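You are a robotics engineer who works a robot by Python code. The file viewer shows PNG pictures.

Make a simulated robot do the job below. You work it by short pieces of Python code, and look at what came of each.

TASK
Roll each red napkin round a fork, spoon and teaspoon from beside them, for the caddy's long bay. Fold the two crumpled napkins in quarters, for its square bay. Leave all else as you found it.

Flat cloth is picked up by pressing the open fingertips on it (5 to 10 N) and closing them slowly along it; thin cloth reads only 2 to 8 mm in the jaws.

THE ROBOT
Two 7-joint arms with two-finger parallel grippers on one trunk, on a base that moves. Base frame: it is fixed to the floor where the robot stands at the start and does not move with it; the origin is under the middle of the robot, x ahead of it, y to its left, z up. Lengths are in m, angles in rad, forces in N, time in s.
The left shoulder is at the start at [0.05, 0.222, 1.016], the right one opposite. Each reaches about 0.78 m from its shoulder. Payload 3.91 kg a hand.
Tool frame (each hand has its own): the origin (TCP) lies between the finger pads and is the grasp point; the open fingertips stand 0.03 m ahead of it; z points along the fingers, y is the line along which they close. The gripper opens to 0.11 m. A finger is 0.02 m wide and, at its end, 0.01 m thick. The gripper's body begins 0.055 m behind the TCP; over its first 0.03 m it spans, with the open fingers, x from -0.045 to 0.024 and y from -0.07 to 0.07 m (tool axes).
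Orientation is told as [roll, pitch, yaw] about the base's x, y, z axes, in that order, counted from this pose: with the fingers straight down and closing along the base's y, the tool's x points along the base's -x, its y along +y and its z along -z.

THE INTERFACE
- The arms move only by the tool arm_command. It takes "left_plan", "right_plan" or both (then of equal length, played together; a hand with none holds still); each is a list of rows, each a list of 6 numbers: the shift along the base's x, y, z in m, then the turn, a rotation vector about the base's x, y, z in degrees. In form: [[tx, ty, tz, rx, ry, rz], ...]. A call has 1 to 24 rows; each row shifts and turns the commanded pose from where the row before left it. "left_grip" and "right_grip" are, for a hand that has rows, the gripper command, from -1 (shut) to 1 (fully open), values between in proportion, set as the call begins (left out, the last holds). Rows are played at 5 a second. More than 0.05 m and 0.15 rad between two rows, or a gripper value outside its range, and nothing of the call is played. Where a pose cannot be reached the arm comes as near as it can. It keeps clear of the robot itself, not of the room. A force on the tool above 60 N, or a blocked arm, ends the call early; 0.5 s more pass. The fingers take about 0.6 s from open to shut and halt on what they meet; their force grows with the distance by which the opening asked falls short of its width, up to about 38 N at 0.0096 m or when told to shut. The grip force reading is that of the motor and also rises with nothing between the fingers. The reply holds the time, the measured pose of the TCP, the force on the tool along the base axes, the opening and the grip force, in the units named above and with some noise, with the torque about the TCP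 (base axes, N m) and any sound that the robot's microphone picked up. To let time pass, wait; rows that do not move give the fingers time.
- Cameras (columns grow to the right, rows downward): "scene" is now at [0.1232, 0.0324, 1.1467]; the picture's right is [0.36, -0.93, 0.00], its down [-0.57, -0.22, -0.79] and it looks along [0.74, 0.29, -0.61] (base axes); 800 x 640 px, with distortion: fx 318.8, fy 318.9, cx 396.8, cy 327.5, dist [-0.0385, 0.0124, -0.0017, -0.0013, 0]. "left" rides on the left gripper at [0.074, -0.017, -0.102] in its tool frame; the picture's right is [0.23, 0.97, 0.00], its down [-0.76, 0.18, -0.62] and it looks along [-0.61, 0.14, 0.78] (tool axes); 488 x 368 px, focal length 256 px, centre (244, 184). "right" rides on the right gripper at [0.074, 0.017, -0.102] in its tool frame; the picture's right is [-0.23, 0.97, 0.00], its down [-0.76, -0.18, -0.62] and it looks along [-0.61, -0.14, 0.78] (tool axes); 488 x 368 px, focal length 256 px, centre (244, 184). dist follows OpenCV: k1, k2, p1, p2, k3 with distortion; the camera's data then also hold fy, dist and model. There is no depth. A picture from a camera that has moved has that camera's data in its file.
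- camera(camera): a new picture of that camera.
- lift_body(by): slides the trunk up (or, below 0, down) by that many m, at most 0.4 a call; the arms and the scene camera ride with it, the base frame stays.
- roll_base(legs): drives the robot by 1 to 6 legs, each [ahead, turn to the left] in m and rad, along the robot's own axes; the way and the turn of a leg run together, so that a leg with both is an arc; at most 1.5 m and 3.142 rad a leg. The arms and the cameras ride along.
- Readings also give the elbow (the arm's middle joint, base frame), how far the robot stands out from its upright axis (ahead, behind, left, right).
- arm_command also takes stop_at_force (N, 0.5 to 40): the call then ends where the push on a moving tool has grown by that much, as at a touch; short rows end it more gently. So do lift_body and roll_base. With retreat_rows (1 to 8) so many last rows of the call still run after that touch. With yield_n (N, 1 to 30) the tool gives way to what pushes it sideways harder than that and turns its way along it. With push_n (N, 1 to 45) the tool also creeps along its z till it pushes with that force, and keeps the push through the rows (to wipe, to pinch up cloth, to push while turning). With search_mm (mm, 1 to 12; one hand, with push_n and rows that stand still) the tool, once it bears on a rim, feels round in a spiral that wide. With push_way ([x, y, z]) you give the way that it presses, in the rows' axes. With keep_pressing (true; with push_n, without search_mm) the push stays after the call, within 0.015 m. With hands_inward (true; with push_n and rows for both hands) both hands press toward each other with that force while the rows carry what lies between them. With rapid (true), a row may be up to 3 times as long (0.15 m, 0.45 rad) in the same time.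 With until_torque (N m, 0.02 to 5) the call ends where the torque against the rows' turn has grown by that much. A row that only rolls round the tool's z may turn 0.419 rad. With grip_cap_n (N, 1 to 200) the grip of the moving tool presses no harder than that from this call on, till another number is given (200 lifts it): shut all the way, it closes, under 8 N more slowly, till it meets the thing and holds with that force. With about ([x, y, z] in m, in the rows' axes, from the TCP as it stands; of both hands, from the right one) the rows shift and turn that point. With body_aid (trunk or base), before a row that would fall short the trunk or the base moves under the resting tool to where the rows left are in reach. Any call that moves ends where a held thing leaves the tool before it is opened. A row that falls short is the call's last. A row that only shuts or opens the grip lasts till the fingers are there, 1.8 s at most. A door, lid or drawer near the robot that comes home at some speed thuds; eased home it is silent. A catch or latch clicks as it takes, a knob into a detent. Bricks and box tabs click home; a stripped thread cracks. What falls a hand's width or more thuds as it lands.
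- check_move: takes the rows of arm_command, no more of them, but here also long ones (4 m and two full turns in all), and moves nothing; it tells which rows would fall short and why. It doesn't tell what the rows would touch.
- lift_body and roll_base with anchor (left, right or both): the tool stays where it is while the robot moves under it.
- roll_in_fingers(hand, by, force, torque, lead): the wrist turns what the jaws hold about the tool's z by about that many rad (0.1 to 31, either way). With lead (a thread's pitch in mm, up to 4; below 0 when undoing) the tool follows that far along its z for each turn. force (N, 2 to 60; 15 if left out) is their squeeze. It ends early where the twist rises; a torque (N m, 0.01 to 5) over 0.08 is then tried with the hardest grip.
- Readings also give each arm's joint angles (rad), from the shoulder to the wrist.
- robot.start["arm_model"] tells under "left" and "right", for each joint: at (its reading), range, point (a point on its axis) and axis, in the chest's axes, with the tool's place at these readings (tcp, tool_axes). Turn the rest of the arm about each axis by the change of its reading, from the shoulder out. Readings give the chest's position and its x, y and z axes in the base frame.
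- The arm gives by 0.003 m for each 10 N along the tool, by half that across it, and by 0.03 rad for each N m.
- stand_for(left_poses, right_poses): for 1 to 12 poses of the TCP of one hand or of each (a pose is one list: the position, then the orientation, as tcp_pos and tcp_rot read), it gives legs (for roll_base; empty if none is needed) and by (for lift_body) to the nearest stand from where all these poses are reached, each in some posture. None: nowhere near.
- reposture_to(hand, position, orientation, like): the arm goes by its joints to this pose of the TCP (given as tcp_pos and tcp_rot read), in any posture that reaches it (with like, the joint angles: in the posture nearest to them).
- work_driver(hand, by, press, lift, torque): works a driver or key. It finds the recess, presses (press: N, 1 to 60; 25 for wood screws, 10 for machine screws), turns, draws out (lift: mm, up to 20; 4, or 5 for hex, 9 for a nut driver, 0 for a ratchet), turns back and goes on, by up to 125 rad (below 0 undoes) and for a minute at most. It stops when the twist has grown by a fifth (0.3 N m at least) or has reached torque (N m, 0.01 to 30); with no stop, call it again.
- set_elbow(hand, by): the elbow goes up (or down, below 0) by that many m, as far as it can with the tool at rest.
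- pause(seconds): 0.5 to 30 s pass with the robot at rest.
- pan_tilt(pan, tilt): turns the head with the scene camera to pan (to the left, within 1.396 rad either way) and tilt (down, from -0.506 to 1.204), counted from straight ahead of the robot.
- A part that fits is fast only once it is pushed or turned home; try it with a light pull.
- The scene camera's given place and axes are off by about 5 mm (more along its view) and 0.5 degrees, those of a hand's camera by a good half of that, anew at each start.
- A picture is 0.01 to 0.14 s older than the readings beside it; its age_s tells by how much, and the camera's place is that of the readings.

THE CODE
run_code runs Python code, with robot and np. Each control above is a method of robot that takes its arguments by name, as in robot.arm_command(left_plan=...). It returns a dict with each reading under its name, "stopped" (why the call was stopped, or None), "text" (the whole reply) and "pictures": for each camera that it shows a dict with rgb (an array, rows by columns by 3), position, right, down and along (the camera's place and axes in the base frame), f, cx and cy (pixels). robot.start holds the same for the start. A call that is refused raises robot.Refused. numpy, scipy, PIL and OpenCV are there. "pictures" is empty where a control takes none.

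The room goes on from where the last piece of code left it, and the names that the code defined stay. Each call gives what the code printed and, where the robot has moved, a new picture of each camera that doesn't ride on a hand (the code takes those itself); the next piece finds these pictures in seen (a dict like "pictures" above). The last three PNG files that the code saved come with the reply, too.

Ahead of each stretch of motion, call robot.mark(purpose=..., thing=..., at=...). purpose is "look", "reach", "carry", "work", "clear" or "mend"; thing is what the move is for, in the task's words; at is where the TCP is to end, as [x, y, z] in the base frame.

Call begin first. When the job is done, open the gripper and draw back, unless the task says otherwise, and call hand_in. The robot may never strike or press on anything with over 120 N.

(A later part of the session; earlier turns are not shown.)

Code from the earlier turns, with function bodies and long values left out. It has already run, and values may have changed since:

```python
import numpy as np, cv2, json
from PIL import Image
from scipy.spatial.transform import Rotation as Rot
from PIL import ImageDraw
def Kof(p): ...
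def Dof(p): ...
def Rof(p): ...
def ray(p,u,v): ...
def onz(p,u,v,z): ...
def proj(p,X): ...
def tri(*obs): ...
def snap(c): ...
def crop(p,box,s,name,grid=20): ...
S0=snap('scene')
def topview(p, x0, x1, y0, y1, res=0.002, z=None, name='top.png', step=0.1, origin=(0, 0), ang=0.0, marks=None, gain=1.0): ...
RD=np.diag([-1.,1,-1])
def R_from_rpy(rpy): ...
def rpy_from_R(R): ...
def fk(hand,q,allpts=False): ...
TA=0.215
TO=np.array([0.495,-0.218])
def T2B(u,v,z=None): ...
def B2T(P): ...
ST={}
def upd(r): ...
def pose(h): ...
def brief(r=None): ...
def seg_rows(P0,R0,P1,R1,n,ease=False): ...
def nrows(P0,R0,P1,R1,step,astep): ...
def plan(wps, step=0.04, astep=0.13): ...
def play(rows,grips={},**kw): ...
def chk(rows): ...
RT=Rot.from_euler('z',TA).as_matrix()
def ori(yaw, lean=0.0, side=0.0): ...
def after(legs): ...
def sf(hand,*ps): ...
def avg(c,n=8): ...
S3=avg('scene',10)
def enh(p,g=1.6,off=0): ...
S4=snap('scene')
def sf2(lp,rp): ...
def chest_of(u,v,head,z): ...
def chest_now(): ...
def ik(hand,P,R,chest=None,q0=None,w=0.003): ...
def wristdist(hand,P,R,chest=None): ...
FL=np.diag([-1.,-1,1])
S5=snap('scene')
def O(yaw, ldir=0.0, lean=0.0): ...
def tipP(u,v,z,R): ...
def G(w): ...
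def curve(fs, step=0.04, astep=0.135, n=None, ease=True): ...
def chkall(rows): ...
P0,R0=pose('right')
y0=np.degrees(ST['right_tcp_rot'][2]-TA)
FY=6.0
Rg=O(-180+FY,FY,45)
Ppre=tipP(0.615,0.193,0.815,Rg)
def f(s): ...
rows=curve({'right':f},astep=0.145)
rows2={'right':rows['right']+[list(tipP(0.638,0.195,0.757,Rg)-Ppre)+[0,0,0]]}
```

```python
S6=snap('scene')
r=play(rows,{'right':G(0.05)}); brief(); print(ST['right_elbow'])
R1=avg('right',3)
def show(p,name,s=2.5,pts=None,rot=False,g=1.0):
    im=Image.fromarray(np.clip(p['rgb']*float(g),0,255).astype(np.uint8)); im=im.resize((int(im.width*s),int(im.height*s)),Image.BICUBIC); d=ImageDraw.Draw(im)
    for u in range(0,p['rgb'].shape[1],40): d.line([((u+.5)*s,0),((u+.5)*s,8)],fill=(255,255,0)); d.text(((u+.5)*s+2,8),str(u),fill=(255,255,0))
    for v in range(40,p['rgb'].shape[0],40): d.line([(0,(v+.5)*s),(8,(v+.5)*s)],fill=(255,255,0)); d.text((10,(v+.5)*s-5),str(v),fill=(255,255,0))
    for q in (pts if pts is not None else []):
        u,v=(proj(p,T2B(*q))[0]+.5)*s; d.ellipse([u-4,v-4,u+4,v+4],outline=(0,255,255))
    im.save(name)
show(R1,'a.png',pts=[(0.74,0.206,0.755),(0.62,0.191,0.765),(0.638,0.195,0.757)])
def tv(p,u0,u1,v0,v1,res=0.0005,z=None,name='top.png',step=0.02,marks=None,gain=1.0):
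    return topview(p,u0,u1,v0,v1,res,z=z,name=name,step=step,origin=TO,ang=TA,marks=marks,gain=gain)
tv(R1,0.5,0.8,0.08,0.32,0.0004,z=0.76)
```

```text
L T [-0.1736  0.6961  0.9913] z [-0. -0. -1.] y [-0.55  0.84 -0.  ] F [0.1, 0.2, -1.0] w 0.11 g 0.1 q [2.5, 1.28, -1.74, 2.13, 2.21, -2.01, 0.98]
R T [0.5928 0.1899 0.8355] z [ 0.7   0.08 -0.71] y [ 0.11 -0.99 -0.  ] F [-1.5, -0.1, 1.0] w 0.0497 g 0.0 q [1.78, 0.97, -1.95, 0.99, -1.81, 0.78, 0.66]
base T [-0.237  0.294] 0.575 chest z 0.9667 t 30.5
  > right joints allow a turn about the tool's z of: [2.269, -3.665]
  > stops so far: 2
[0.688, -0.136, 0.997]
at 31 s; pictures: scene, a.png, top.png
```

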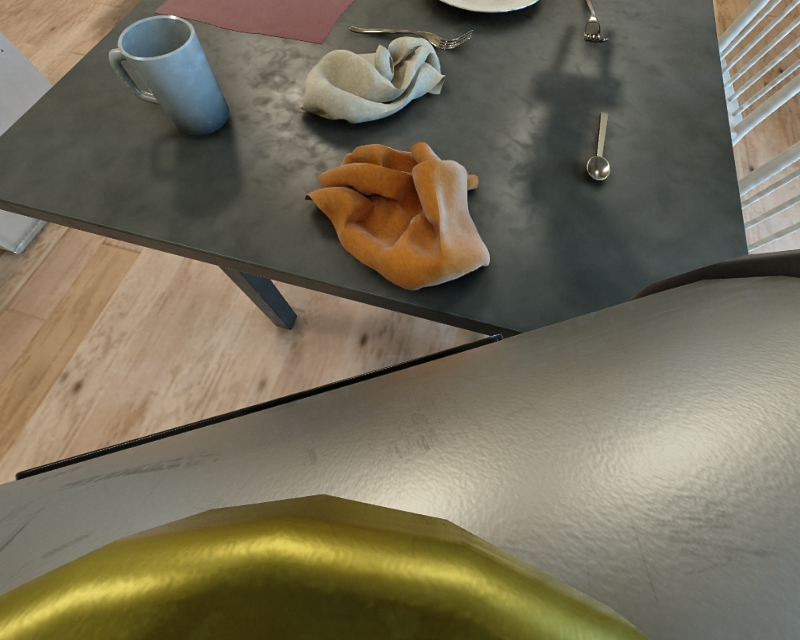

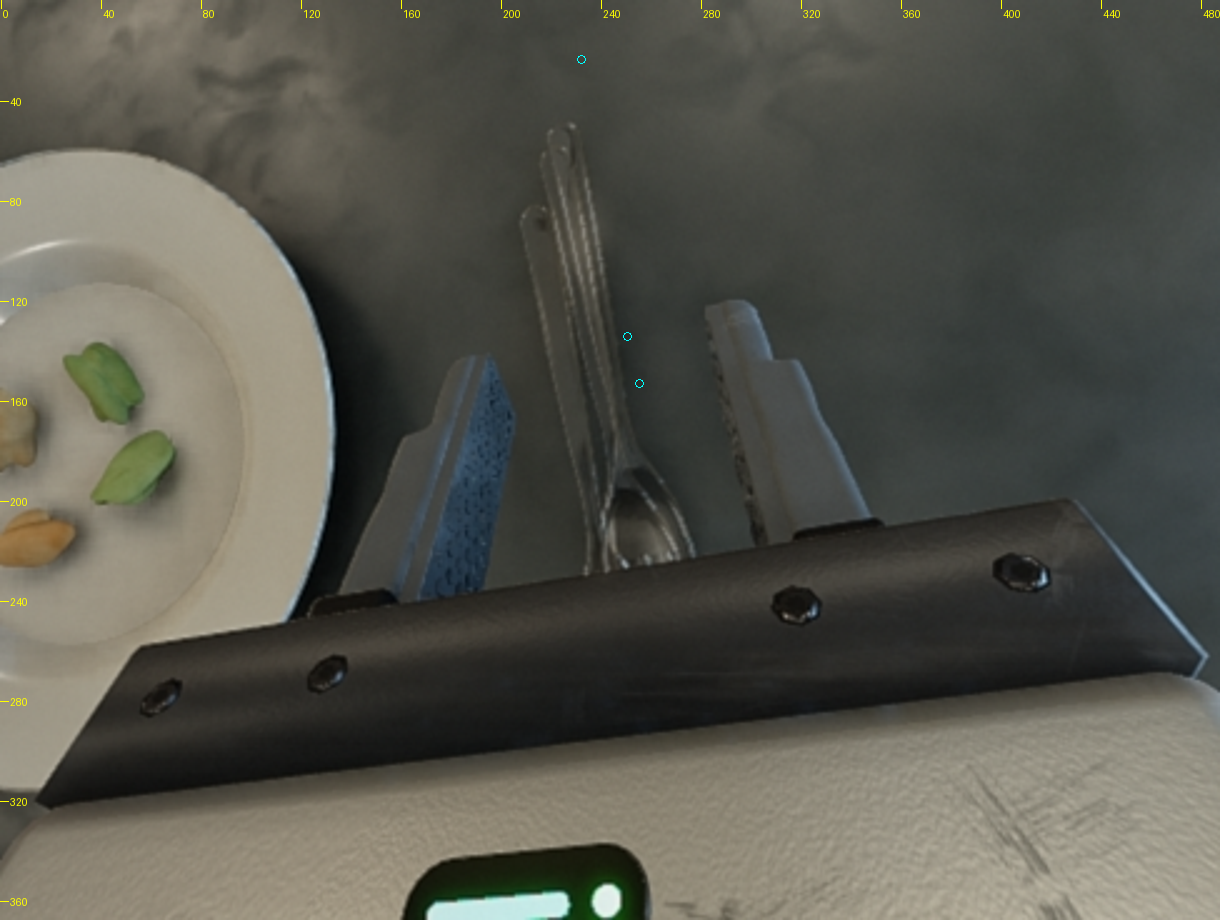

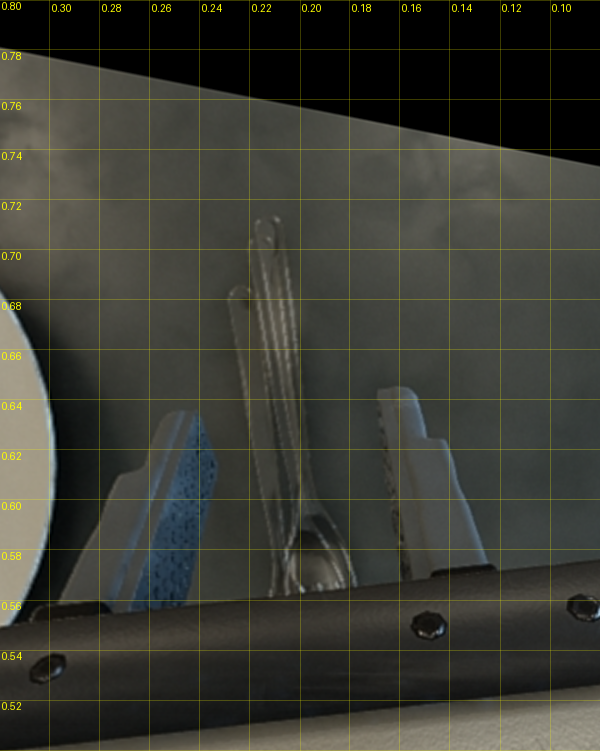

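```python
ps=[]
for i in range(3):
    r=robot.camera(camera='right'); ps.append(r['pictures']['right']); print(r.get('time_s'),ps[-1]['age_s'],r['text'][:200].replace('\n',' | '))
S7=snap('scene')
Image.fromarray(np.hstack([p['rgb'][20:260,170:330] for p in ps])).resize((1440,720),Image.BICUBIC).save('a.png')
Image.fromarray(np.hstack([p['rgb'][0:80,560:660] for p in (S6,S7)])).resize((1400,560),Image.BICUBIC).save('b.png')
tv(ps[-1],0.5,0.8,0.08,0.32,0.0004,z=0.76)
```

```text
None 0.088 taken
None 0.088 taken
None 0.088 taken
at 31 s; pictures: a.png, b.png, top.png
```

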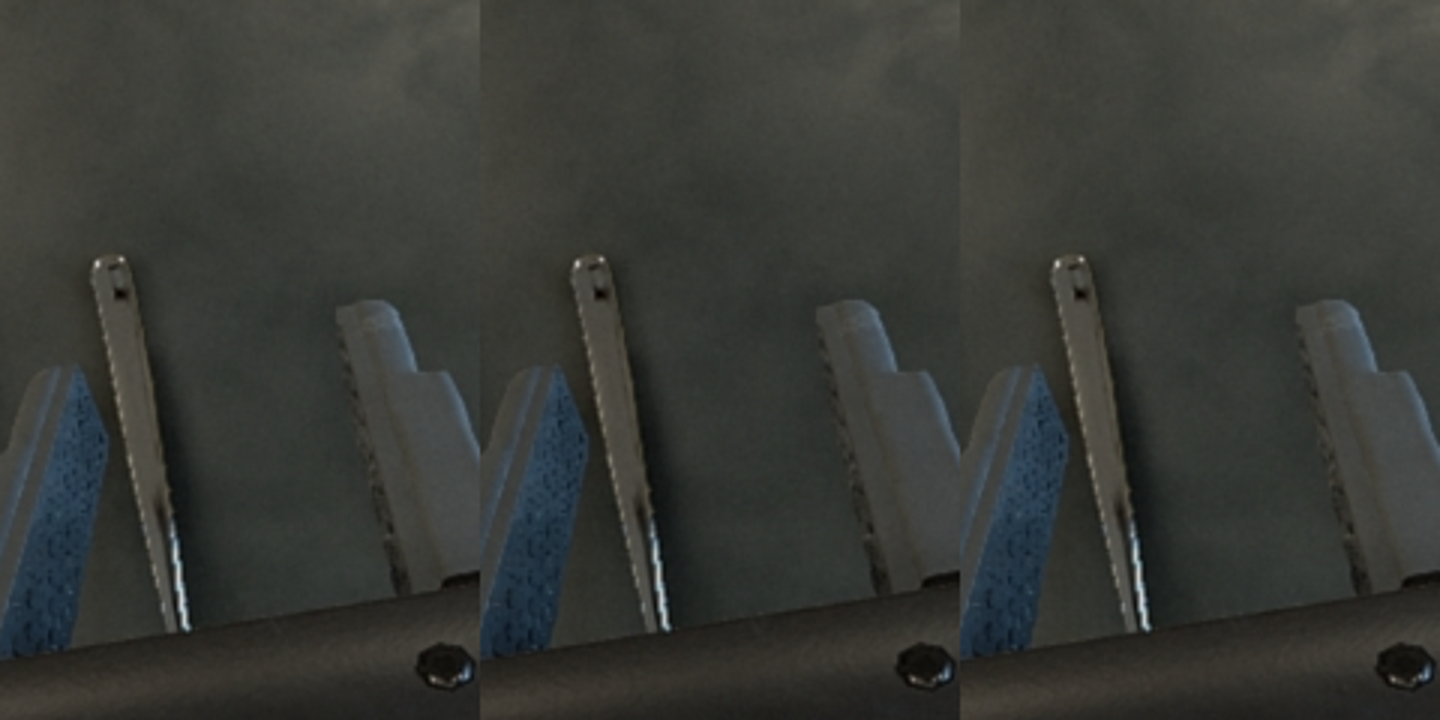

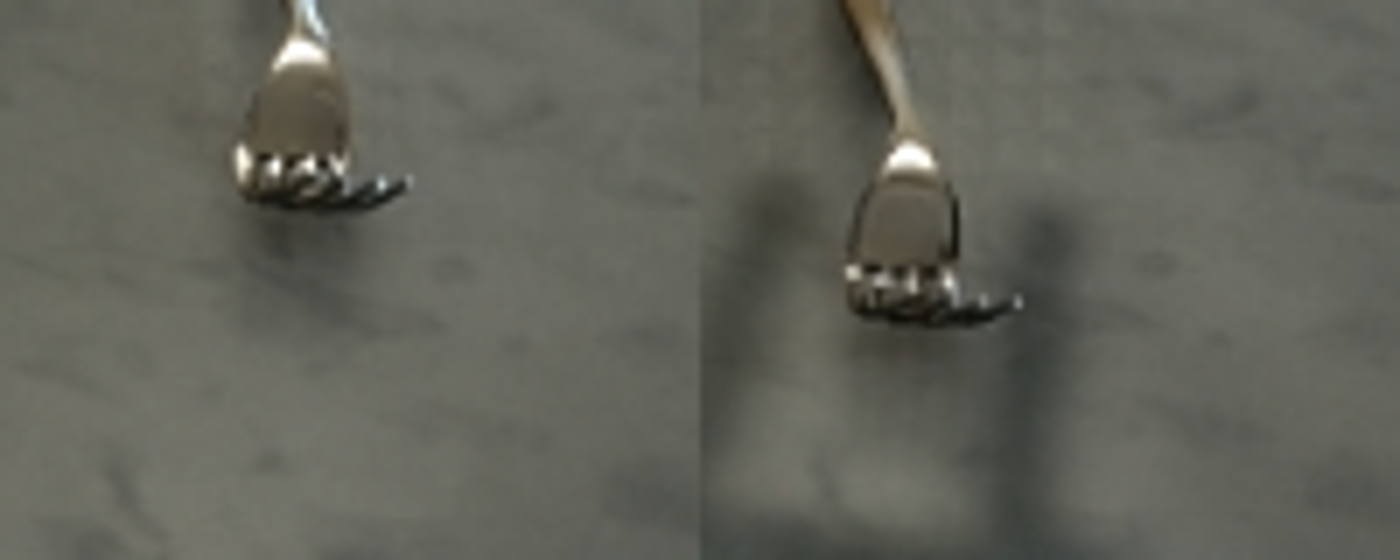

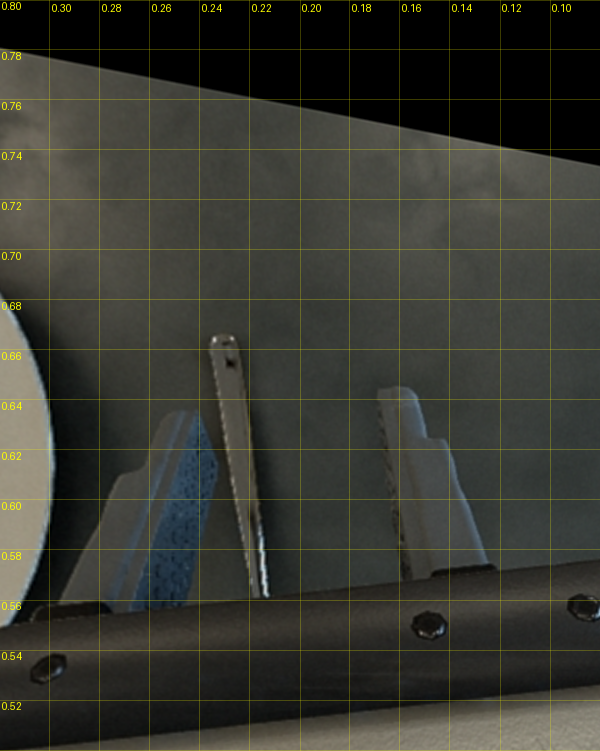

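```python
p=ps[-1]
a=B2T(onz(p,206,106,0.753)); b=B2T(onz(p,229.5,229,0.765)); print(a,b)
print(B2T(onz(S7,589,18,0.765)))
d=(a-b)[:2]; FY=float(np.degrees(np.arctan2(d[1],d[0]))); d/=np.linalg.norm(d); g=a[:2]-0.097*d; print(FY,g)
Rg=O(-180+FY,FY,30)
robot.mark(purpose='reach',thing='fork',at=[float(x) for x in tipP(*g,0.757,Rg)])
rows=plan({'right':[(tipP(*g,0.785,Rg),Rg)]},step=0.02,astep=0.08); print(chkall(rows))
play(rows); brief()
p=snap('right'); show(p,'a.png',pts=[(*g,0.762)])
```

```text
[0.66836902 0.2329572  0.753     ] [0.56237041 0.214257   0.765     ]
[0.57018292 0.20963125 0.765     ]
10.005133429187316 [0.57284418 0.21610477]
every row is in reach
L T [-0.1736  0.6961  0.9913] z [-0. -0. -1.] y [-0.55  0.84 -0.  ] F [0.5, 0.2, -0.9] w 0.11 g 0.1 q [2.5, 1.28, -1.74, 2.13, 2.21, -2.02, 0.98]
R T [0.558  0.2137 0.8113] z [ 0.5   0.08 -0.86] y [ 0.17 -0.99  0.  ] F [-1.8, 1.2, 1.6] w 0.0497 g 0.0 q [1.78, 0.9, -1.95, 0.93, -1.58, 1.0, 0.48]
base T [-0.237  0.294] 0.575 chest z 0.9661 t 32.1
  > right joints allow a turn about the tool's z of: [2.443, -3.491]
  > stops so far: 2
at 32 s; pictures: scene, a.png
```

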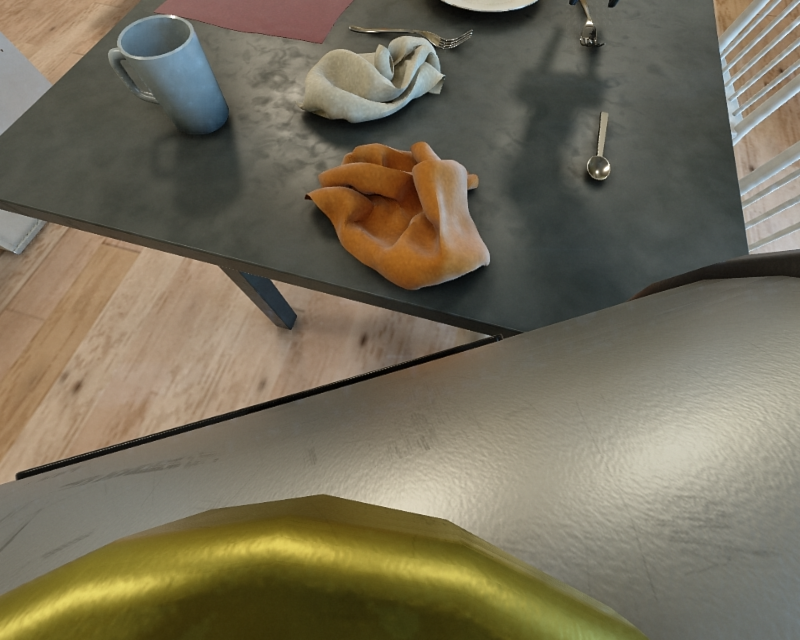

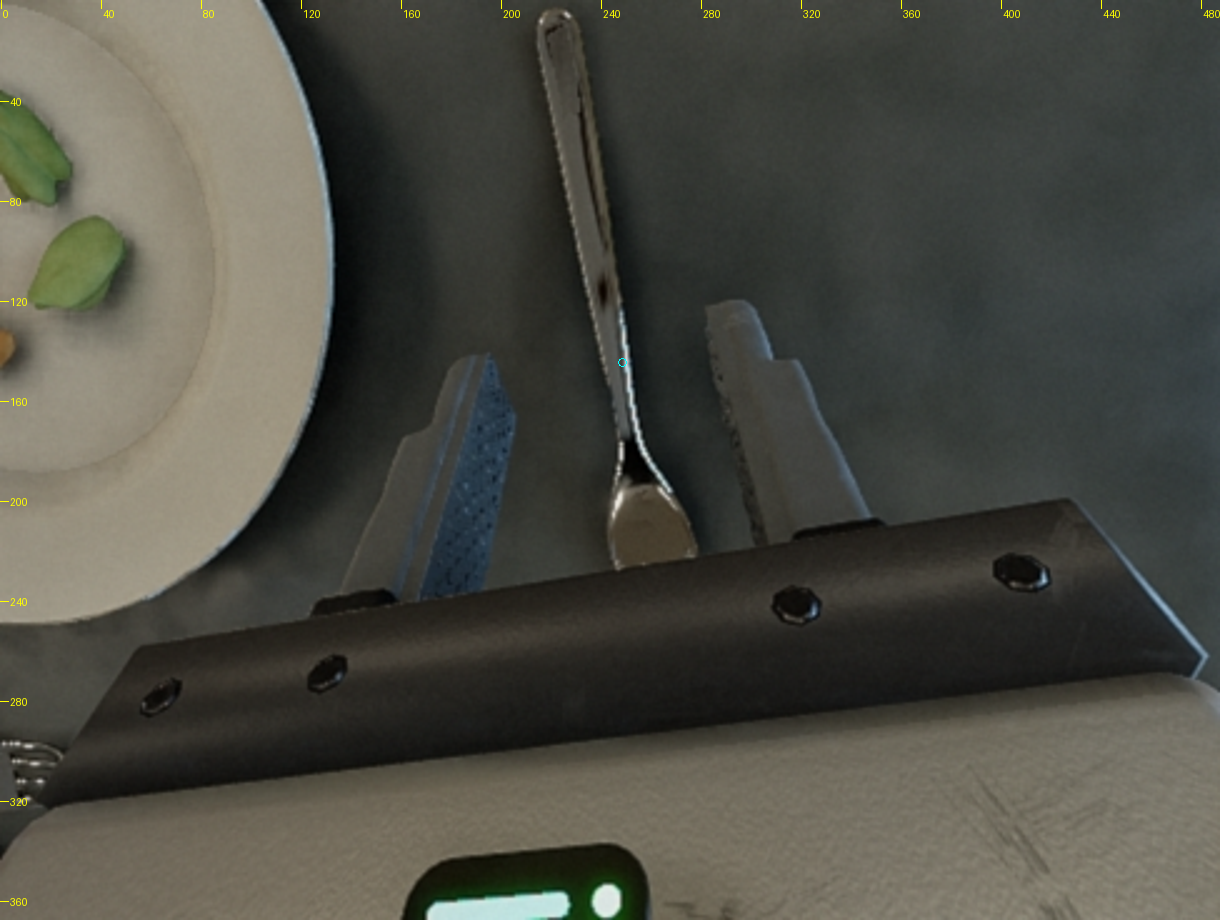

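```python
def mv(h,d,n=1,grip=None,**kw):
    # shift d in table axes, in n rows
    v=RT@np.array(d,float)/n
    a={h+'_plan':[[float(v[0]),float(v[1]),float(v[2]),0.,0.,0.]]*n}
    if grip is not None: a[h+'_grip']=float(grip)
    return upd(robot.arm_command(**a,**kw))
def tip(h):
    P,R=pose(h); return B2T(P+0.03*R[:,2])
r=mv('right',[0.005,0.001,-0.04],8,stop_at_force=6); brief(); print(tip('right'))
```

```text
STOPPED: stopped in row 6 (right hand): the force on the tool changed by as much as was asked; the commanded pose now lies on the row's line, as far along as the tool got
L T [-0.1738  0.6961  0.9912] z [-0. -0. -1.] y [-0.55  0.84 -0.  ] F [0.0, 0.1, -1.2] w 0.11 g 0.0 q [2.5, 1.28, -1.74, 2.13, 2.21, -2.02, 0.98]
R T [0.5611 0.2139 0.791 ] z [ 0.5   0.08 -0.86] y [ 0.17 -0.99  0.  ] F [-1.8, 0.9, 3.1] w 0.0495 g 0.1 q [1.73, 0.89, -1.95, 0.91, -1.57, 0.95, 0.48]
base T [-0.237  0.294] 0.575 chest z 0.966 t 33.9
  > right joints allow a turn about the tool's z of: [2.443, -3.316]
  > stops so far: 2
  > stopped in row 6 (right hand): the force on the tool changed by as much as was asked; the commanded pose now lies on the row's line, as far along as the tool got
[0.57598338 0.21646606 0.76510069]
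at 34 s; pictures: scene
```

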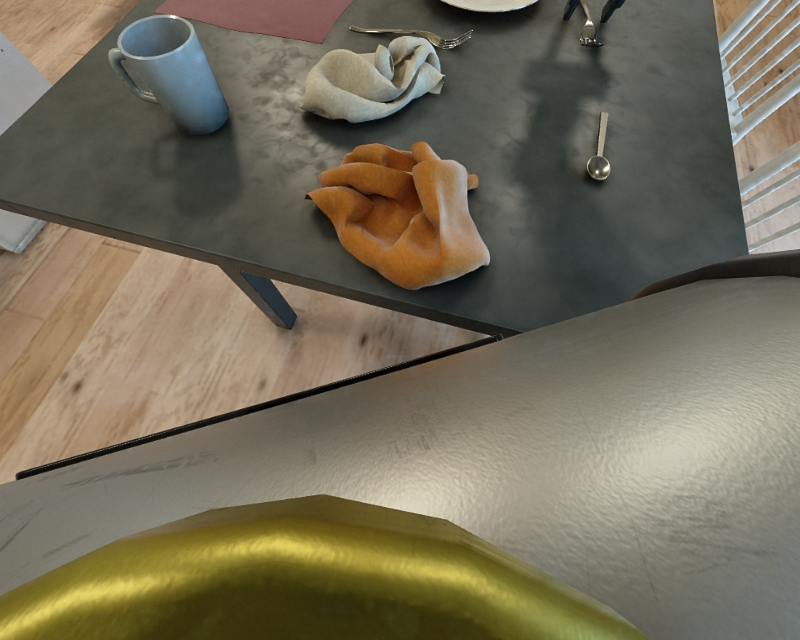

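```python
p2=snap('right'); show(p2,'a.png')
def plane_score(pa,pb,box,zs,res=0.001,sig=8):
    out=[]
    for z in zs:
        A=np.array(tv(pa,*box,res=res,z=z,name=None,step=0).convert('L'),float); B=np.array(tv(pb,*box,res=res,z=z,name=None,step=0).convert('L'),float)
        A=cv2.GaussianBlur(A,(0,0),1)-cv2.GaussianBlur(A,(0,0),sig); B=cv2.GaussianBlur(B,(0,0),1)-cv2.GaussianBlur(B,(0,0),sig)
        out.append(round(float(np.corrcoef(A.ravel(),B.ravel())[0,1]),2))
    return dict(zip(np.round(zs,3).tolist(),out))
print(tri((ps[-1],206,106),(p,222,4)))
print(B2T(tri((ps[-1],206,106),(p,222,4))[0]))
print(plane_score(S5,S6,(0.05,0.2,0.55,0.68),np.arange(0.73,0.78,0.005)))
print(plane_score(S5,S6,(0.36,0.46,0.6,0.7),np.arange(0.73,0.78,0.005)))
print(plane_score(S5,S6,(0.2,0.38,0.14,0.2),np.arange(0.73,0.78,0.005)))
crop(snap('scene'),(540,0,660,70),10,'b.png')
```

```text
(array([1.09884195, 0.15303092, 0.748953  ]), [0.0011, 0.0011])
[0.66909783 0.23366032 0.748953  ]
{0.73: 0.32, 0.735: 0.36, 0.74: 0.38, 0.745: 0.43, 0.75: 0.36, 0.755: 0.32, 0.76: 0.6, 0.765: 0.57, 0.77: 0.45, 0.775: 0.37, 0.78: 0.32}
{0.73: -0.1, 0.735: -0.1, 0.74: -0.05, 0.745: -0.01, 0.75: 0.1, 0.755: 0.53, 0.76: 0.74, 0.765: -0.02, 0.77: -0.12, 0.775: -0.03, 0.78: -0.02}
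{0.73: -0.09, 0.735: -0.1, 0.74: -0.09, 0.745: -0.05, 0.75: -0.02, 0.755: -0.0, 0.76: 0.06, 0.765: 0.23, 0.77: 0.29, 0.775: 0.21, 0.78: 0.18}
at 34 s; pictures: a.png, b.png
```

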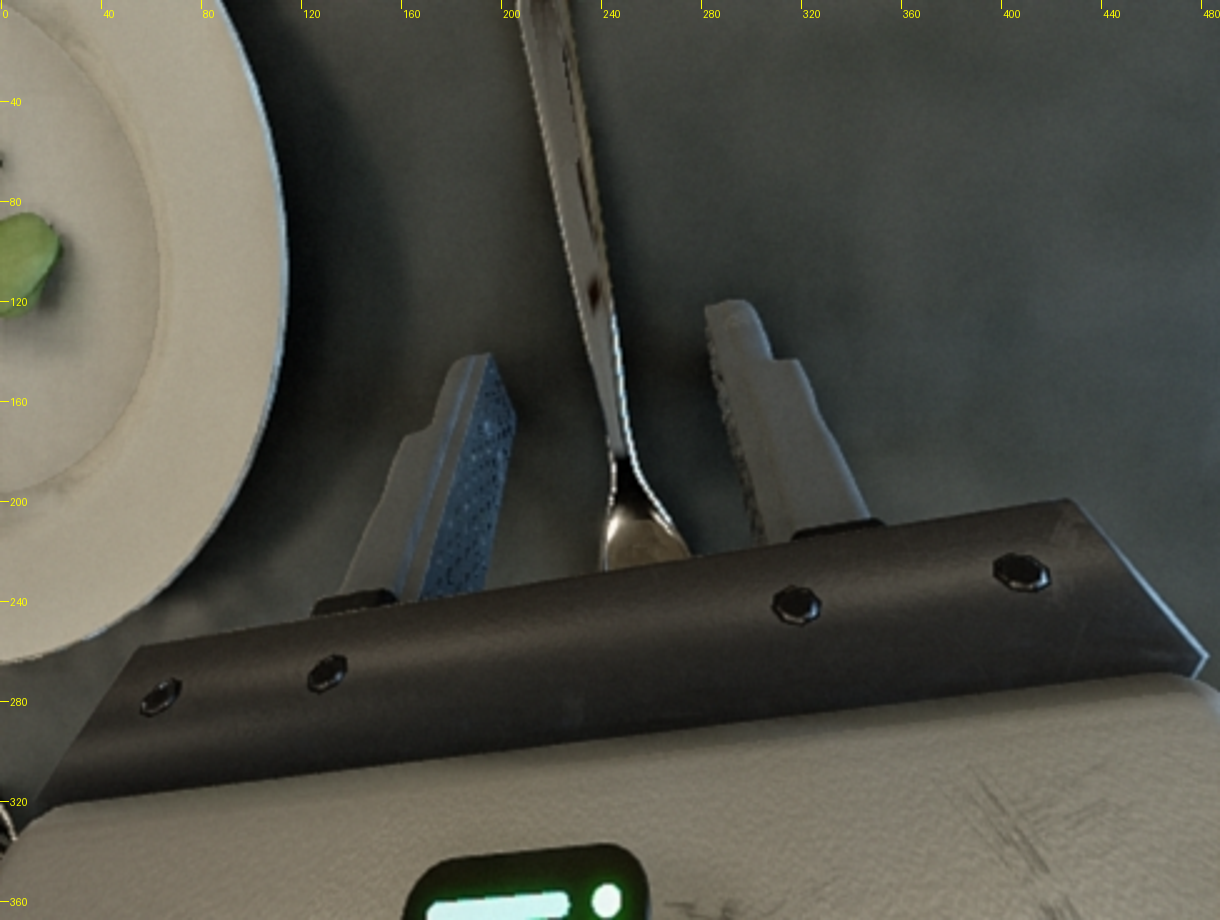

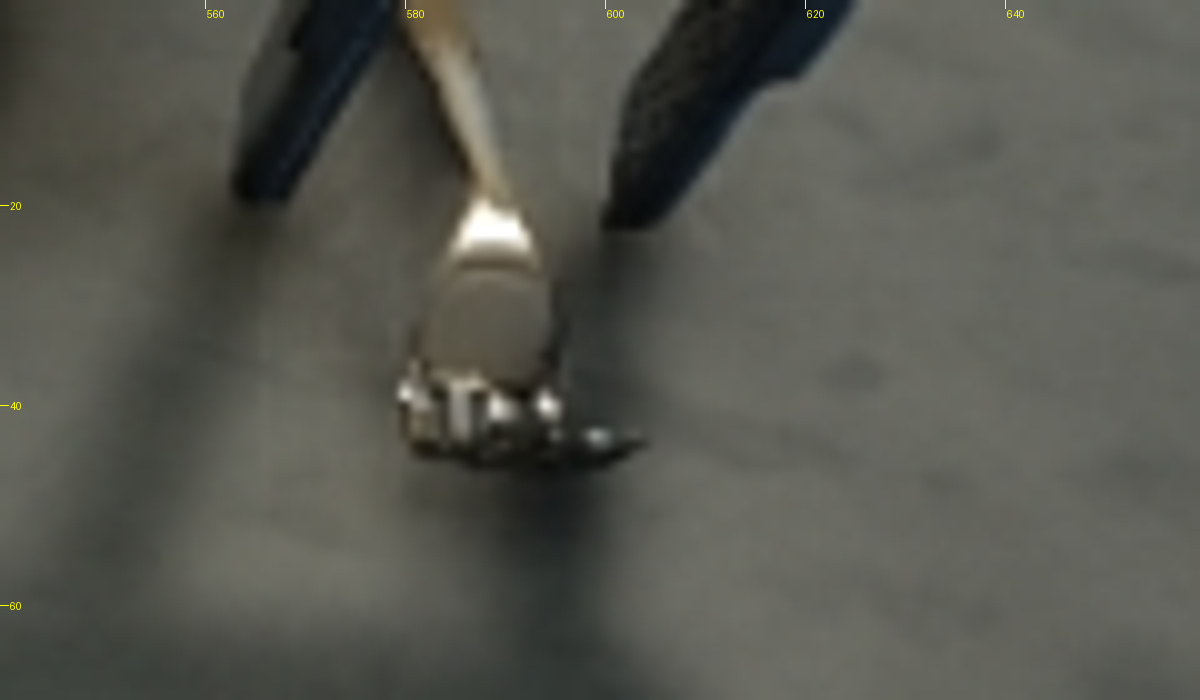

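```python
ZT=0.76
r=mv('right',[0,0,0.001],1,grip=-1,grip_cap_n=25); 
if ST['right_finger_force']<5: r=mv('right',[0,0,0],3)
brief()
robot.mark(purpose='carry',thing='fork',at=[float(x) for x in T2B(0.55,0.72,0.79)])
r=mv('right',[-0.02,0,0.06],3); brief()
p=snap('right'); show(p,'a.png')
```

```text
L T [-0.1736  0.6961  0.9913] z [-0. -0. -1.] y [-0.55  0.84 -0.  ] F [0.0, 0.0, -1.3] w 0.11 g 0.1 q [2.5, 1.28, -1.74, 2.13, 2.21, -2.02, 0.98]
R T [0.5615 0.2139 0.7911] z [ 0.49  0.08 -0.87] y [ 0.17 -0.99  0.  ] F [1.5, 0.8, -0.3] w 0.0066 g 30.0 q [1.72, 0.88, -1.94, 0.89, -1.56, 0.96, 0.46]
base T [-0.237  0.294] 0.575 chest z 0.9661 t 35.8
  > left_mean force: [-0.02, 0.07, -1.25]
  > right_mean force: [1.19, 0.44, -0.17]
  > right joints allow a turn about the tool's z of: [2.443, -3.316]
  > stops so far: 2
L T [-0.1734  0.6961  0.9912] z [-0. -0. -1.] y [-0.55  0.84 -0.  ] F [-0.1, 0.0, -0.9] w 0.11 g 0.0 q [2.5, 1.28, -1.74, 2.13, 2.21, -2.02, 0.98]
R T [0.5419 0.2137 0.8511] z [ 0.49  0.08 -0.87] y [ 0.17 -0.99  0.  ] F [0.3, 0.0, -0.7] w 0.0066 g 30.3 q [1.87, 0.95, -1.93, 1.04, -1.62, 1.1, 0.52]
base T [-0.237  0.294] 0.575 chest z 0.9661 t 36.8
  > right joints allow a turn about the tool's z of: [2.443, -3.491]
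  > stops so far: 2
at 37 s; pictures: scene, a.png
```

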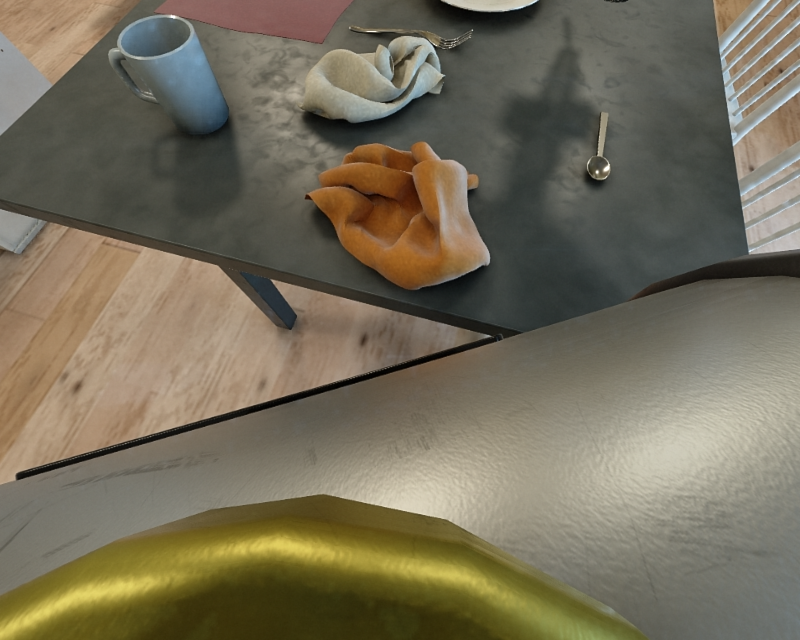

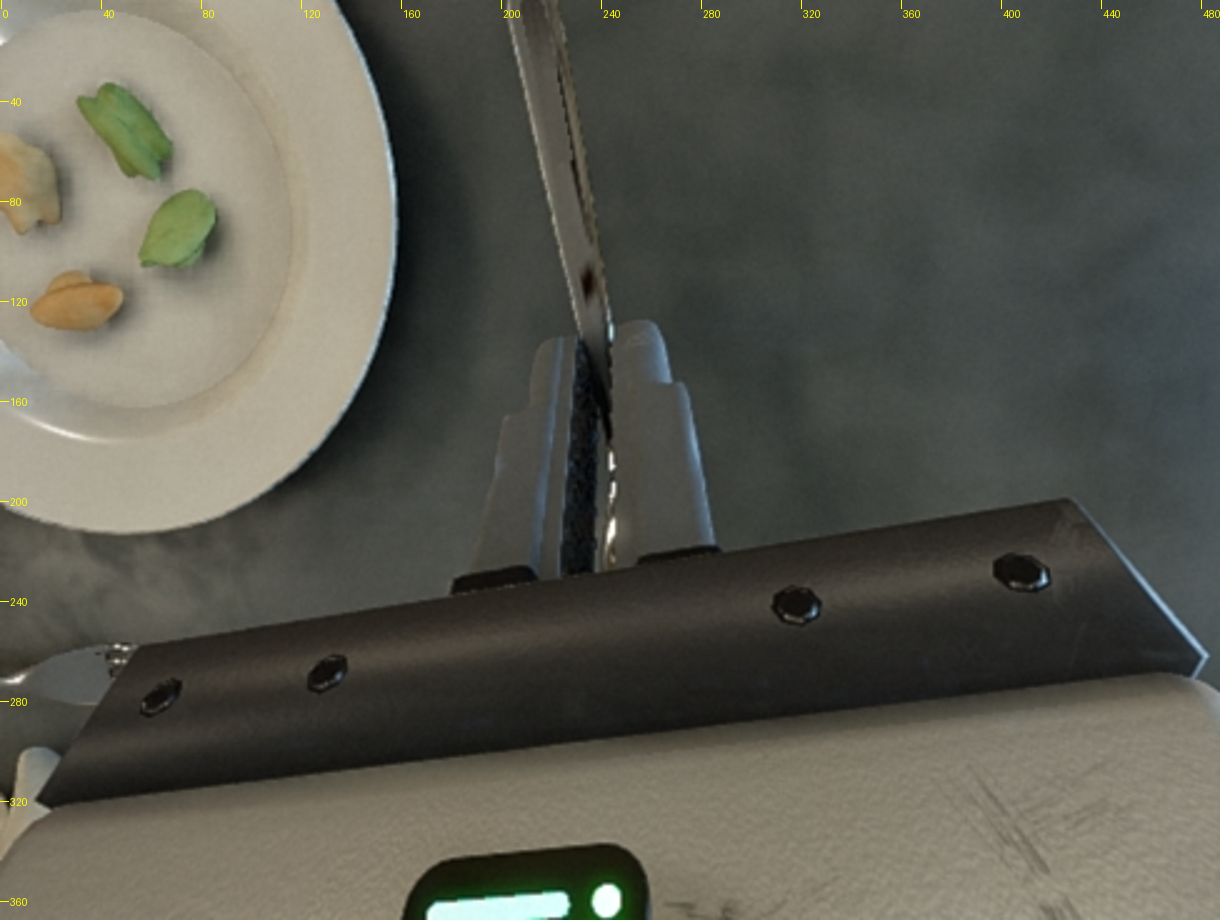

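```python
upd(robot.lift_body(by=0.19,anchor='left'))
P0,R0=pose('right'); x,y,a=ST['robot x, y, heading']; hd=np.degrees(a-TA)
P1=np.array([x+0.36*np.cos(a)+0.24*np.sin(a),y+0.36*np.sin(a)-0.24*np.cos(a),0.96])
y0=-180+FY; y1=hd-90
def f(s):
    yw=y0+(y1-y0)*s; return P0+(P1-P0)*s,O(yw,yw+180,30)
rows=curve({'right':f},astep=0.145); print(len(rows['right']),chkall(rows))
play(rows); upd(robot.pan_tilt(pan=0.0,tilt=0.95)); brief(); print(ST['stands out'])
legs=[[-0.12,0.0],[-0.06,0.996],[0.79,0.0]]; print(after(legs))
```

```text
15 every row is in reach
L T [-0.1735  0.6957  0.9911] z [-0. -0. -1.] y [-0.55  0.84 -0.  ] F [-1.8, -0.4, -2.0] w 0.11 g 0.0 q [2.12, 1.52, -2.01, 2.45, 1.67, -1.61, 0.93]
R T [0.195  0.2884 0.9598] z [-0.28  0.42 -0.86] y [ 0.84  0.55 -0.  ] F [1.8, -2.5, 0.2] w 0.0066 g 30.4 q [1.75, 1.37, -1.89, 2.08, -1.17, 1.11, -0.99]
base T [-0.237  0.294] 0.575 chest z 1.156 t 44.6
  > stops so far: 2
[0.41, 0.29, 0.58, 0.58]
(array([-0.366,  0.968]), 1.571)
at 45 s; pictures: scene
```

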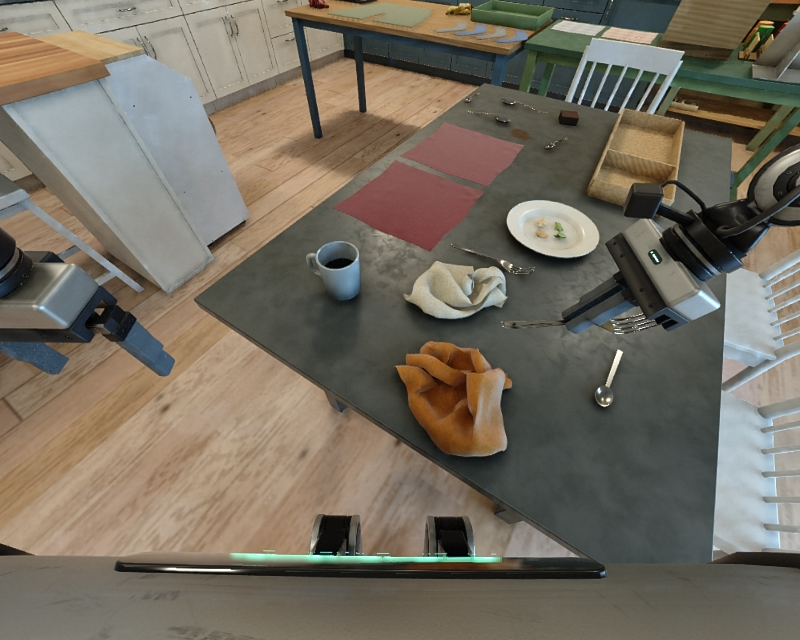

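```python
S8=snap('scene')
for n,uv,z in [('panel',(168,293),0),('panel2',(213,258),0),('stool',(141,290),0),('ctr',(108,66),0.92),('ctr2',(0,95),0.92),('leg',(512,522),0),('caster',(335,515),0.1),('caster',(450,517),0.1)]:
    print(n,B2T(onz(S8,*uv,z)).round(3))
robot.mark(purpose='carry',thing='fork',at=[float(x) for x in T2B(0.5,0.8,0.96)])
r=upd(robot.roll_base(legs=[[-0.12,0.0],[-0.06,0.996],[0.79,0.0],[0.58,-1.571]])); brief()
```

```text
panel [0.132 2.001 0.   ]
panel2 [0.443 2.021 0.   ]
stool [0.063 2.146 0.   ]
ctr [0.436 1.897 0.92 ]
ctr2 [0.125 1.884 0.92 ]
leg [0.142 0.071 0.   ]
caster [-0.169  0.576  0.1  ]
caster [0.026 0.266 0.1  ]
L T [0.2627 1.6338 0.9915] z [-0. -0. -1.] y [-0.  1. -0.] F [-0.7, 1.5, -1.5] w 0.11 g 0.1 q [2.11, 1.52, -2.01, 2.45, 1.67, -1.62, 0.93]
R T [0.35   1.0906 0.9594] z [-0.    0.5  -0.86] y [ 1.  0. -0.] F [-0.6, -0.8, 1.1] w 0.0066 g 30.0 q [1.75, 1.37, -1.88, 2.08, -1.17, 1.11, -0.99]
base T [-0.003  1.334] 0.005 chest z 1.156 t 56.1
  > stops so far: 2
  > cut short: leg 4
at 56 s; pictures: scene
```

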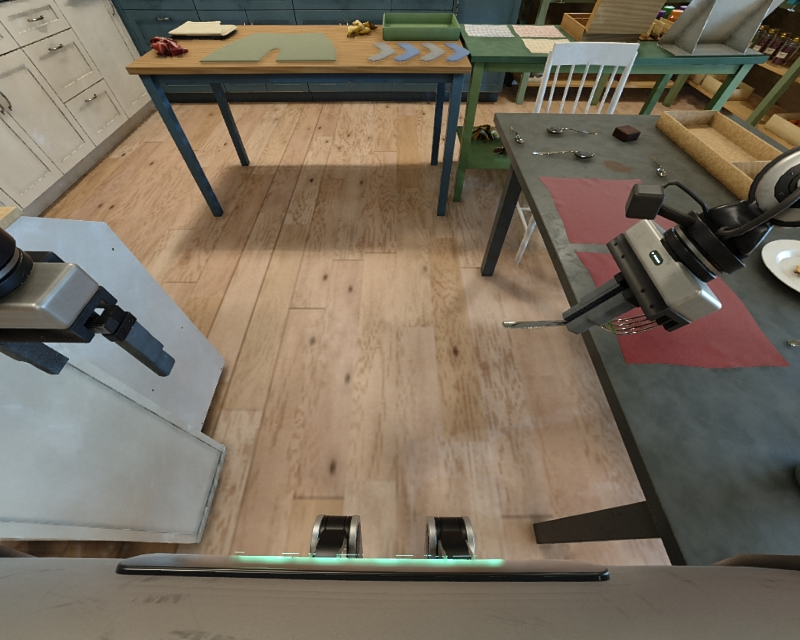

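```python
S9=avg('scene',3)
for n,uv,z in [('legN',(533,523),0),('legN',(536,544),0),('legF',(481,275),0),('legF',(492,276),0),('edge',(495,113),ZT),('edge',(684,560),ZT),('edge',(600,350),ZT)]:
    print(n,B2T(onz(S9,*uv,z)).round(3))
tv(S9,0.1,1.6,0.1,1.1,0.0014,step=0.1)
tv(S8,-0.05,1.6,-0.05,1.1,0.0016,step=0.1,name='a.png')
```

```text
legN [0.185 0.865 0.   ]
legN [0.124 0.869 0.   ]
legF [1.368 0.871 0.   ]
legF [1.361 0.811 0.   ]
edge [1.481 0.96  0.76 ]
edge [0.094 0.959 0.76 ]
edge [0.415 0.954 0.76 ]
at 56 s; pictures: top.png, a.png
```

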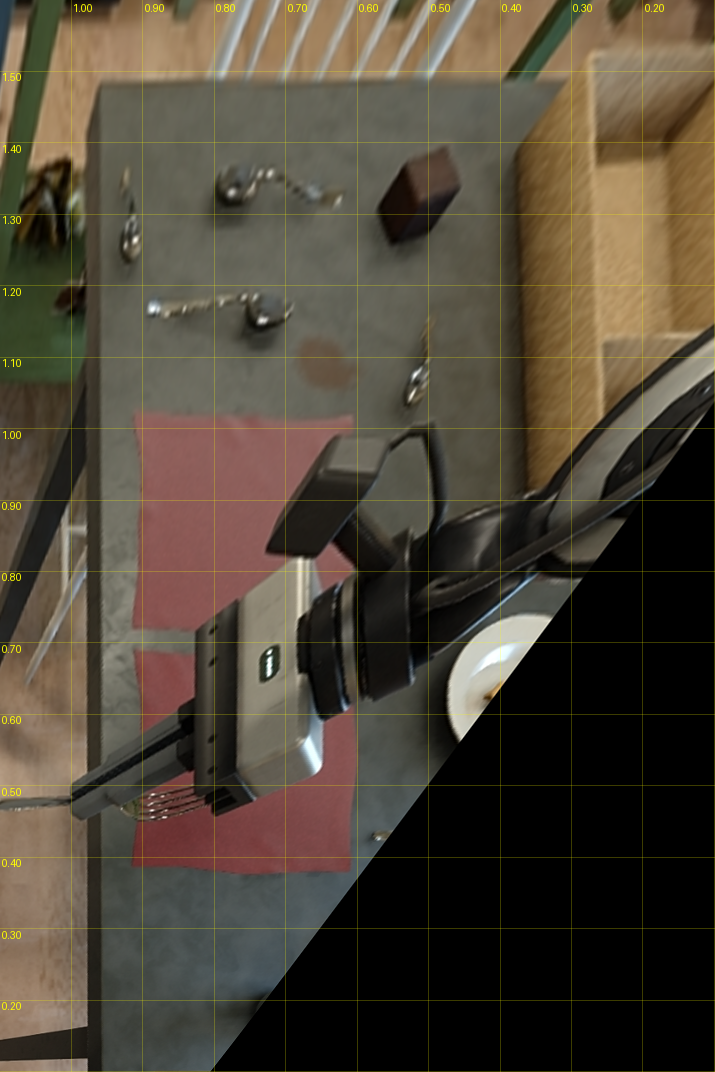

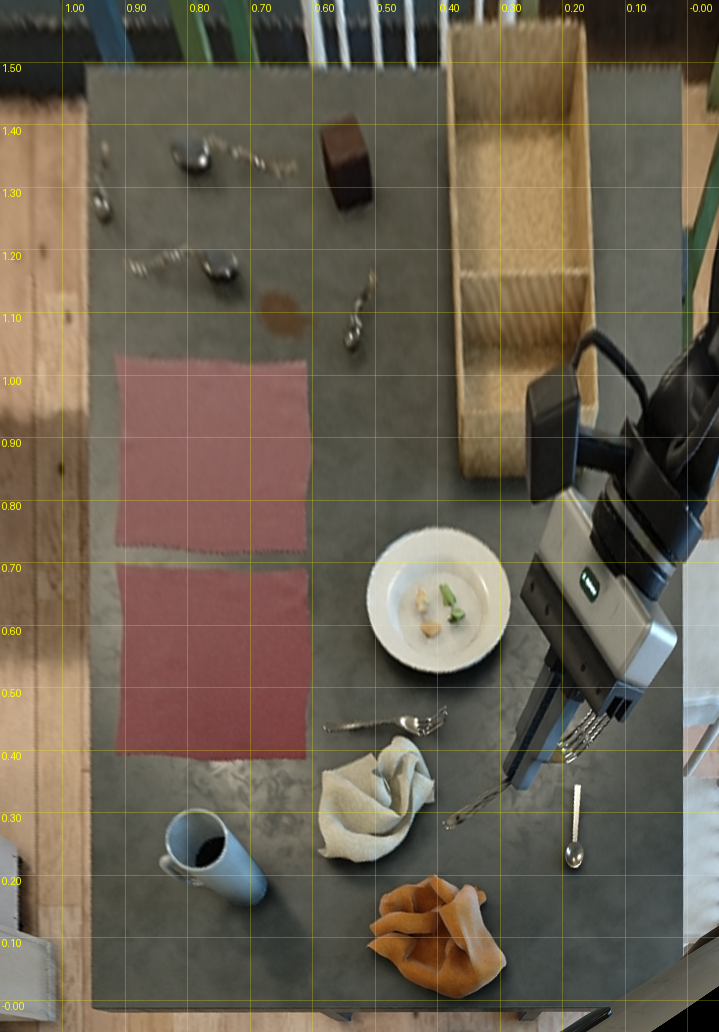

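```python
legs=[[0.52,0.0],[0.312,-1.576]]; print(after(legs))
r=upd(robot.roll_base(legs=legs)); brief()
S10=avg('scene',3)
def fv(p,u0,u1,v0,v1,res=0.001,z=None,name='top.png',step=0.05,marks=None,gain=1.0):
    # top view as the robot sees it from the long side: up = -v, left = +u
    z=ZT if z is None else z
    us=np.arange(u1,u0,-res); vs=np.arange(v0,v1,res); V,U=np.meshgrid(vs,us,indexing='ij')
    c,s=np.cos(TA),np.sin(TA); X=TO[0]+c*U-s*V; Y=TO[1]+s*U+c*V
    uv=proj(p,np.stack([X.ravel(),Y.ravel(),np.full(X.size,z)],1)).reshape(X.shape+(2,)).astype(np.float32)
    img=cv2.remap(np.ascontiguousarray(p['rgb']),uv[...,0],uv[...,1],cv2.INTER_CUBIC)
    if gain!=1: img=np.clip(img*float(gain),0,255).astype(np.uint8)
    im=Image.fromarray(img); d=ImageDraw.Draw(im,'RGBA')
    if step:
        for v in np.arange(np.ceil(v0/step)*step,v1,step):
            r=(v-v0)/res; d.line([(0,r),(im.width,r)],fill=(255,255,0,50)); d.text((2,r),'%.2f'%v,fill=(255,255,0,255))
        for u in np.arange(np.ceil(u0/step)*step,u1,step):
            q=(u1-u)/res; d.line([(q,0),(q,im.height)],fill=(255,255,0,50)); d.text((q+2,2),'%.2f'%u,fill=(255,255,0,255))
    for m in (marks or []):
        r=(m[1]-v0)/res; q=(u1-m[0])/res; d.ellipse([q-3,r-3,q+3,r+3],outline=(0,255,255,255))
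    if name: im.save(name)
    return im
fv(S10,0.05,1.5,0.1,1.0,0.001)
```

```text
(array([0.715, 1.139]), -1.571)
L T [1.0174 0.8558 0.9915] z [-0.  0. -1.] y [ 1.   -0.01 -0.  ] F [1.8, 1.8, -2.0] w 0.11 g 0.0 q [2.11, 1.52, -2.01, 2.45, 1.67, -1.62, 0.93]
R T [0.4735 0.7762 0.9594] z [ 0.5  -0.01 -0.86] y [-0.01 -1.   -0.  ] F [-2.2, -0.4, 0.3] w 0.0066 g 29.7 q [1.75, 1.37, -1.88, 2.08, -1.17, 1.11, -0.99]
base T [0.722 1.13 ] -1.58 chest z 1.156 t 63.1
  > stops so far: 2
  > cut short: leg 2
at 63 s; pictures: scene, top.png
```

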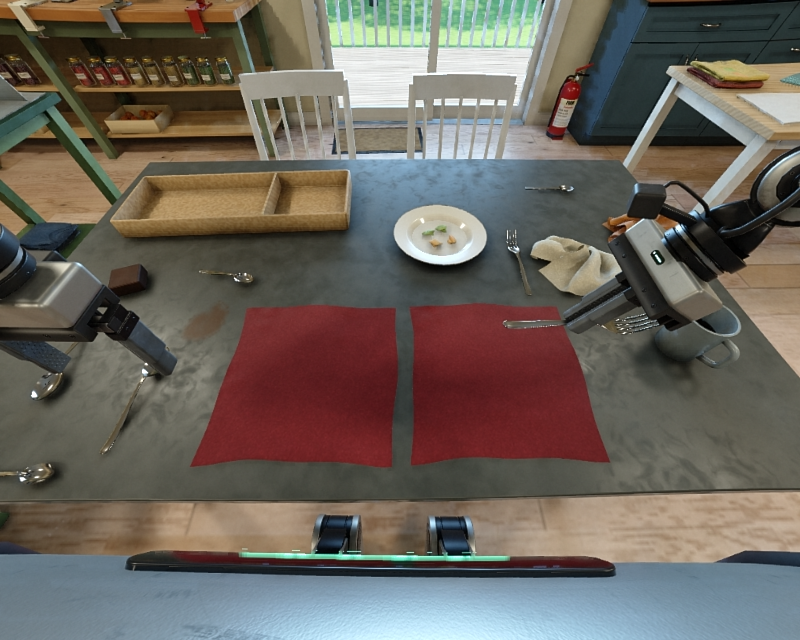

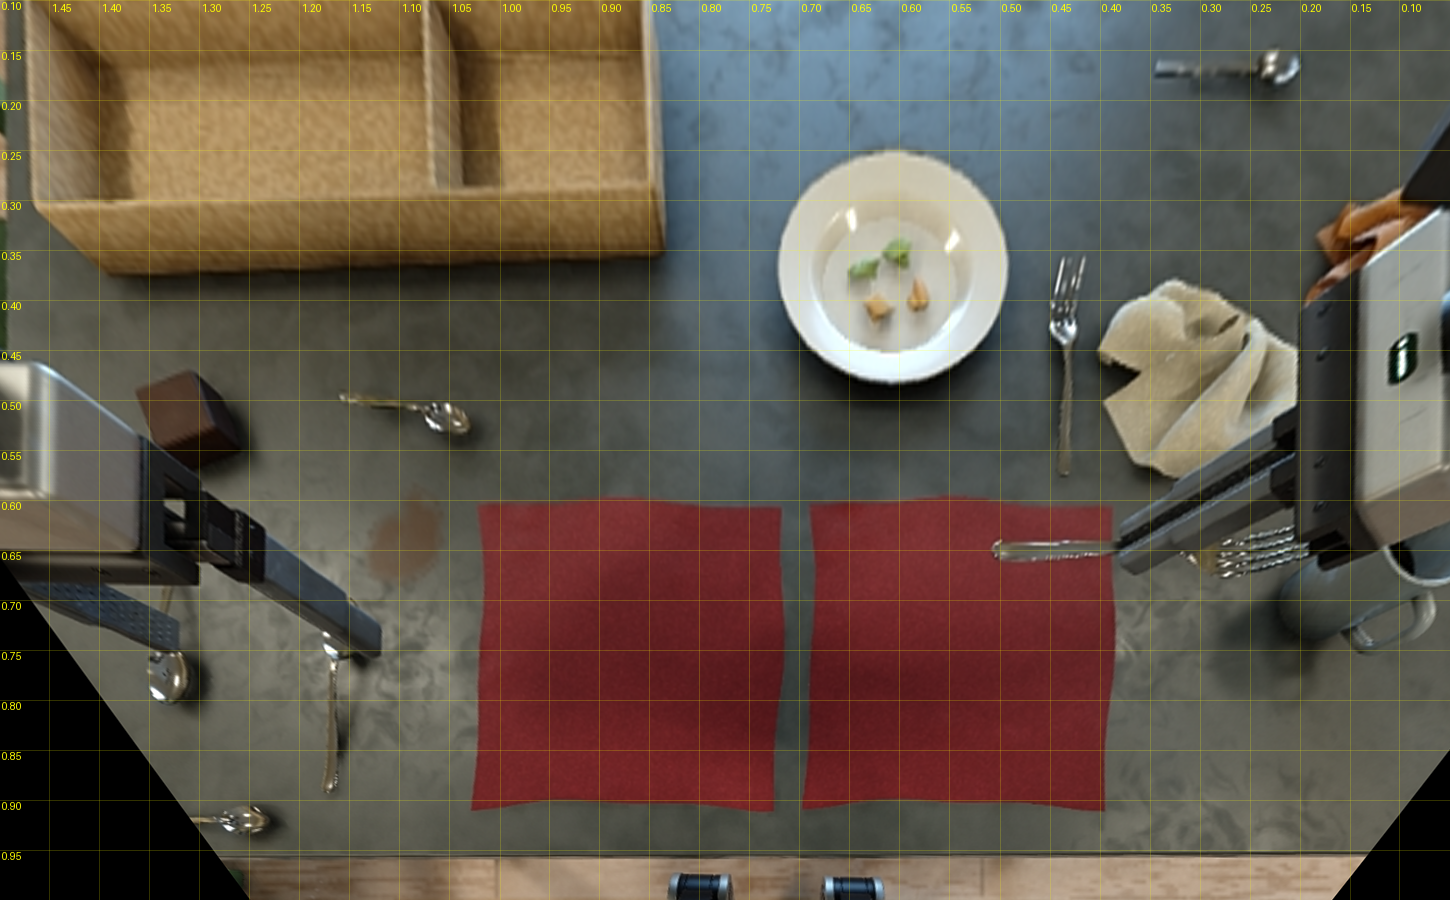

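```python
fv(S10,1.0,1.42,0.45,0.98,0.0005,z=0.768,name='a.png',step=0.02,gain=1.4)
x,y,a=ST['robot x, y, heading']; b=B2T([x,y])
tests={'spA':('left',(1.17,0.80,0.761),O(-90)),'spB':('left',(1.33,0.70,0.761),O(-90,-90,20)),'tsA':('left',(1.30,0.92,0.761),O(180,180,20)),
'tsB':('left',(1.10,0.51,0.761),O(0,-20,28)),'N1':('left',(0.54,0.72,0.765),O(180,180,20)),'f1':('right',(0.435,0.48,0.761),O(90,-90,28)),
'N2far':('right',(0.78,0.615,0.76),O(180)),'N1far':('left',(0.63,0.615,0.76),O(180)),'N2near':('left',(0.96,0.89,0.76),O(180))}
for k,(h,t,R) in tests.items():
    print(k,[round(wristdist(h,tipP(*t,R),R,chest_of(b[0],b[1],a-TA,z)),3) for z in (1.156,1.12,1.08,1.04)])
```

```text
spA [0.399, 0.385, 0.372, 0.364]
spB [0.526, 0.514, 0.504, 0.496]
tsA [0.497, 0.484, 0.473, 0.465]
tsB [0.573, 0.561, 0.551, 0.543]
N1 [0.52, 0.508, 0.498, 0.491]
f1 [0.542, 0.53, 0.519, 0.51]
N2far [0.573, 0.563, 0.554, 0.548]
N1far [0.587, 0.577, 0.568, 0.563]
N2near [0.258, 0.235, 0.214, 0.198]
at 63 s; pictures: a.png
```

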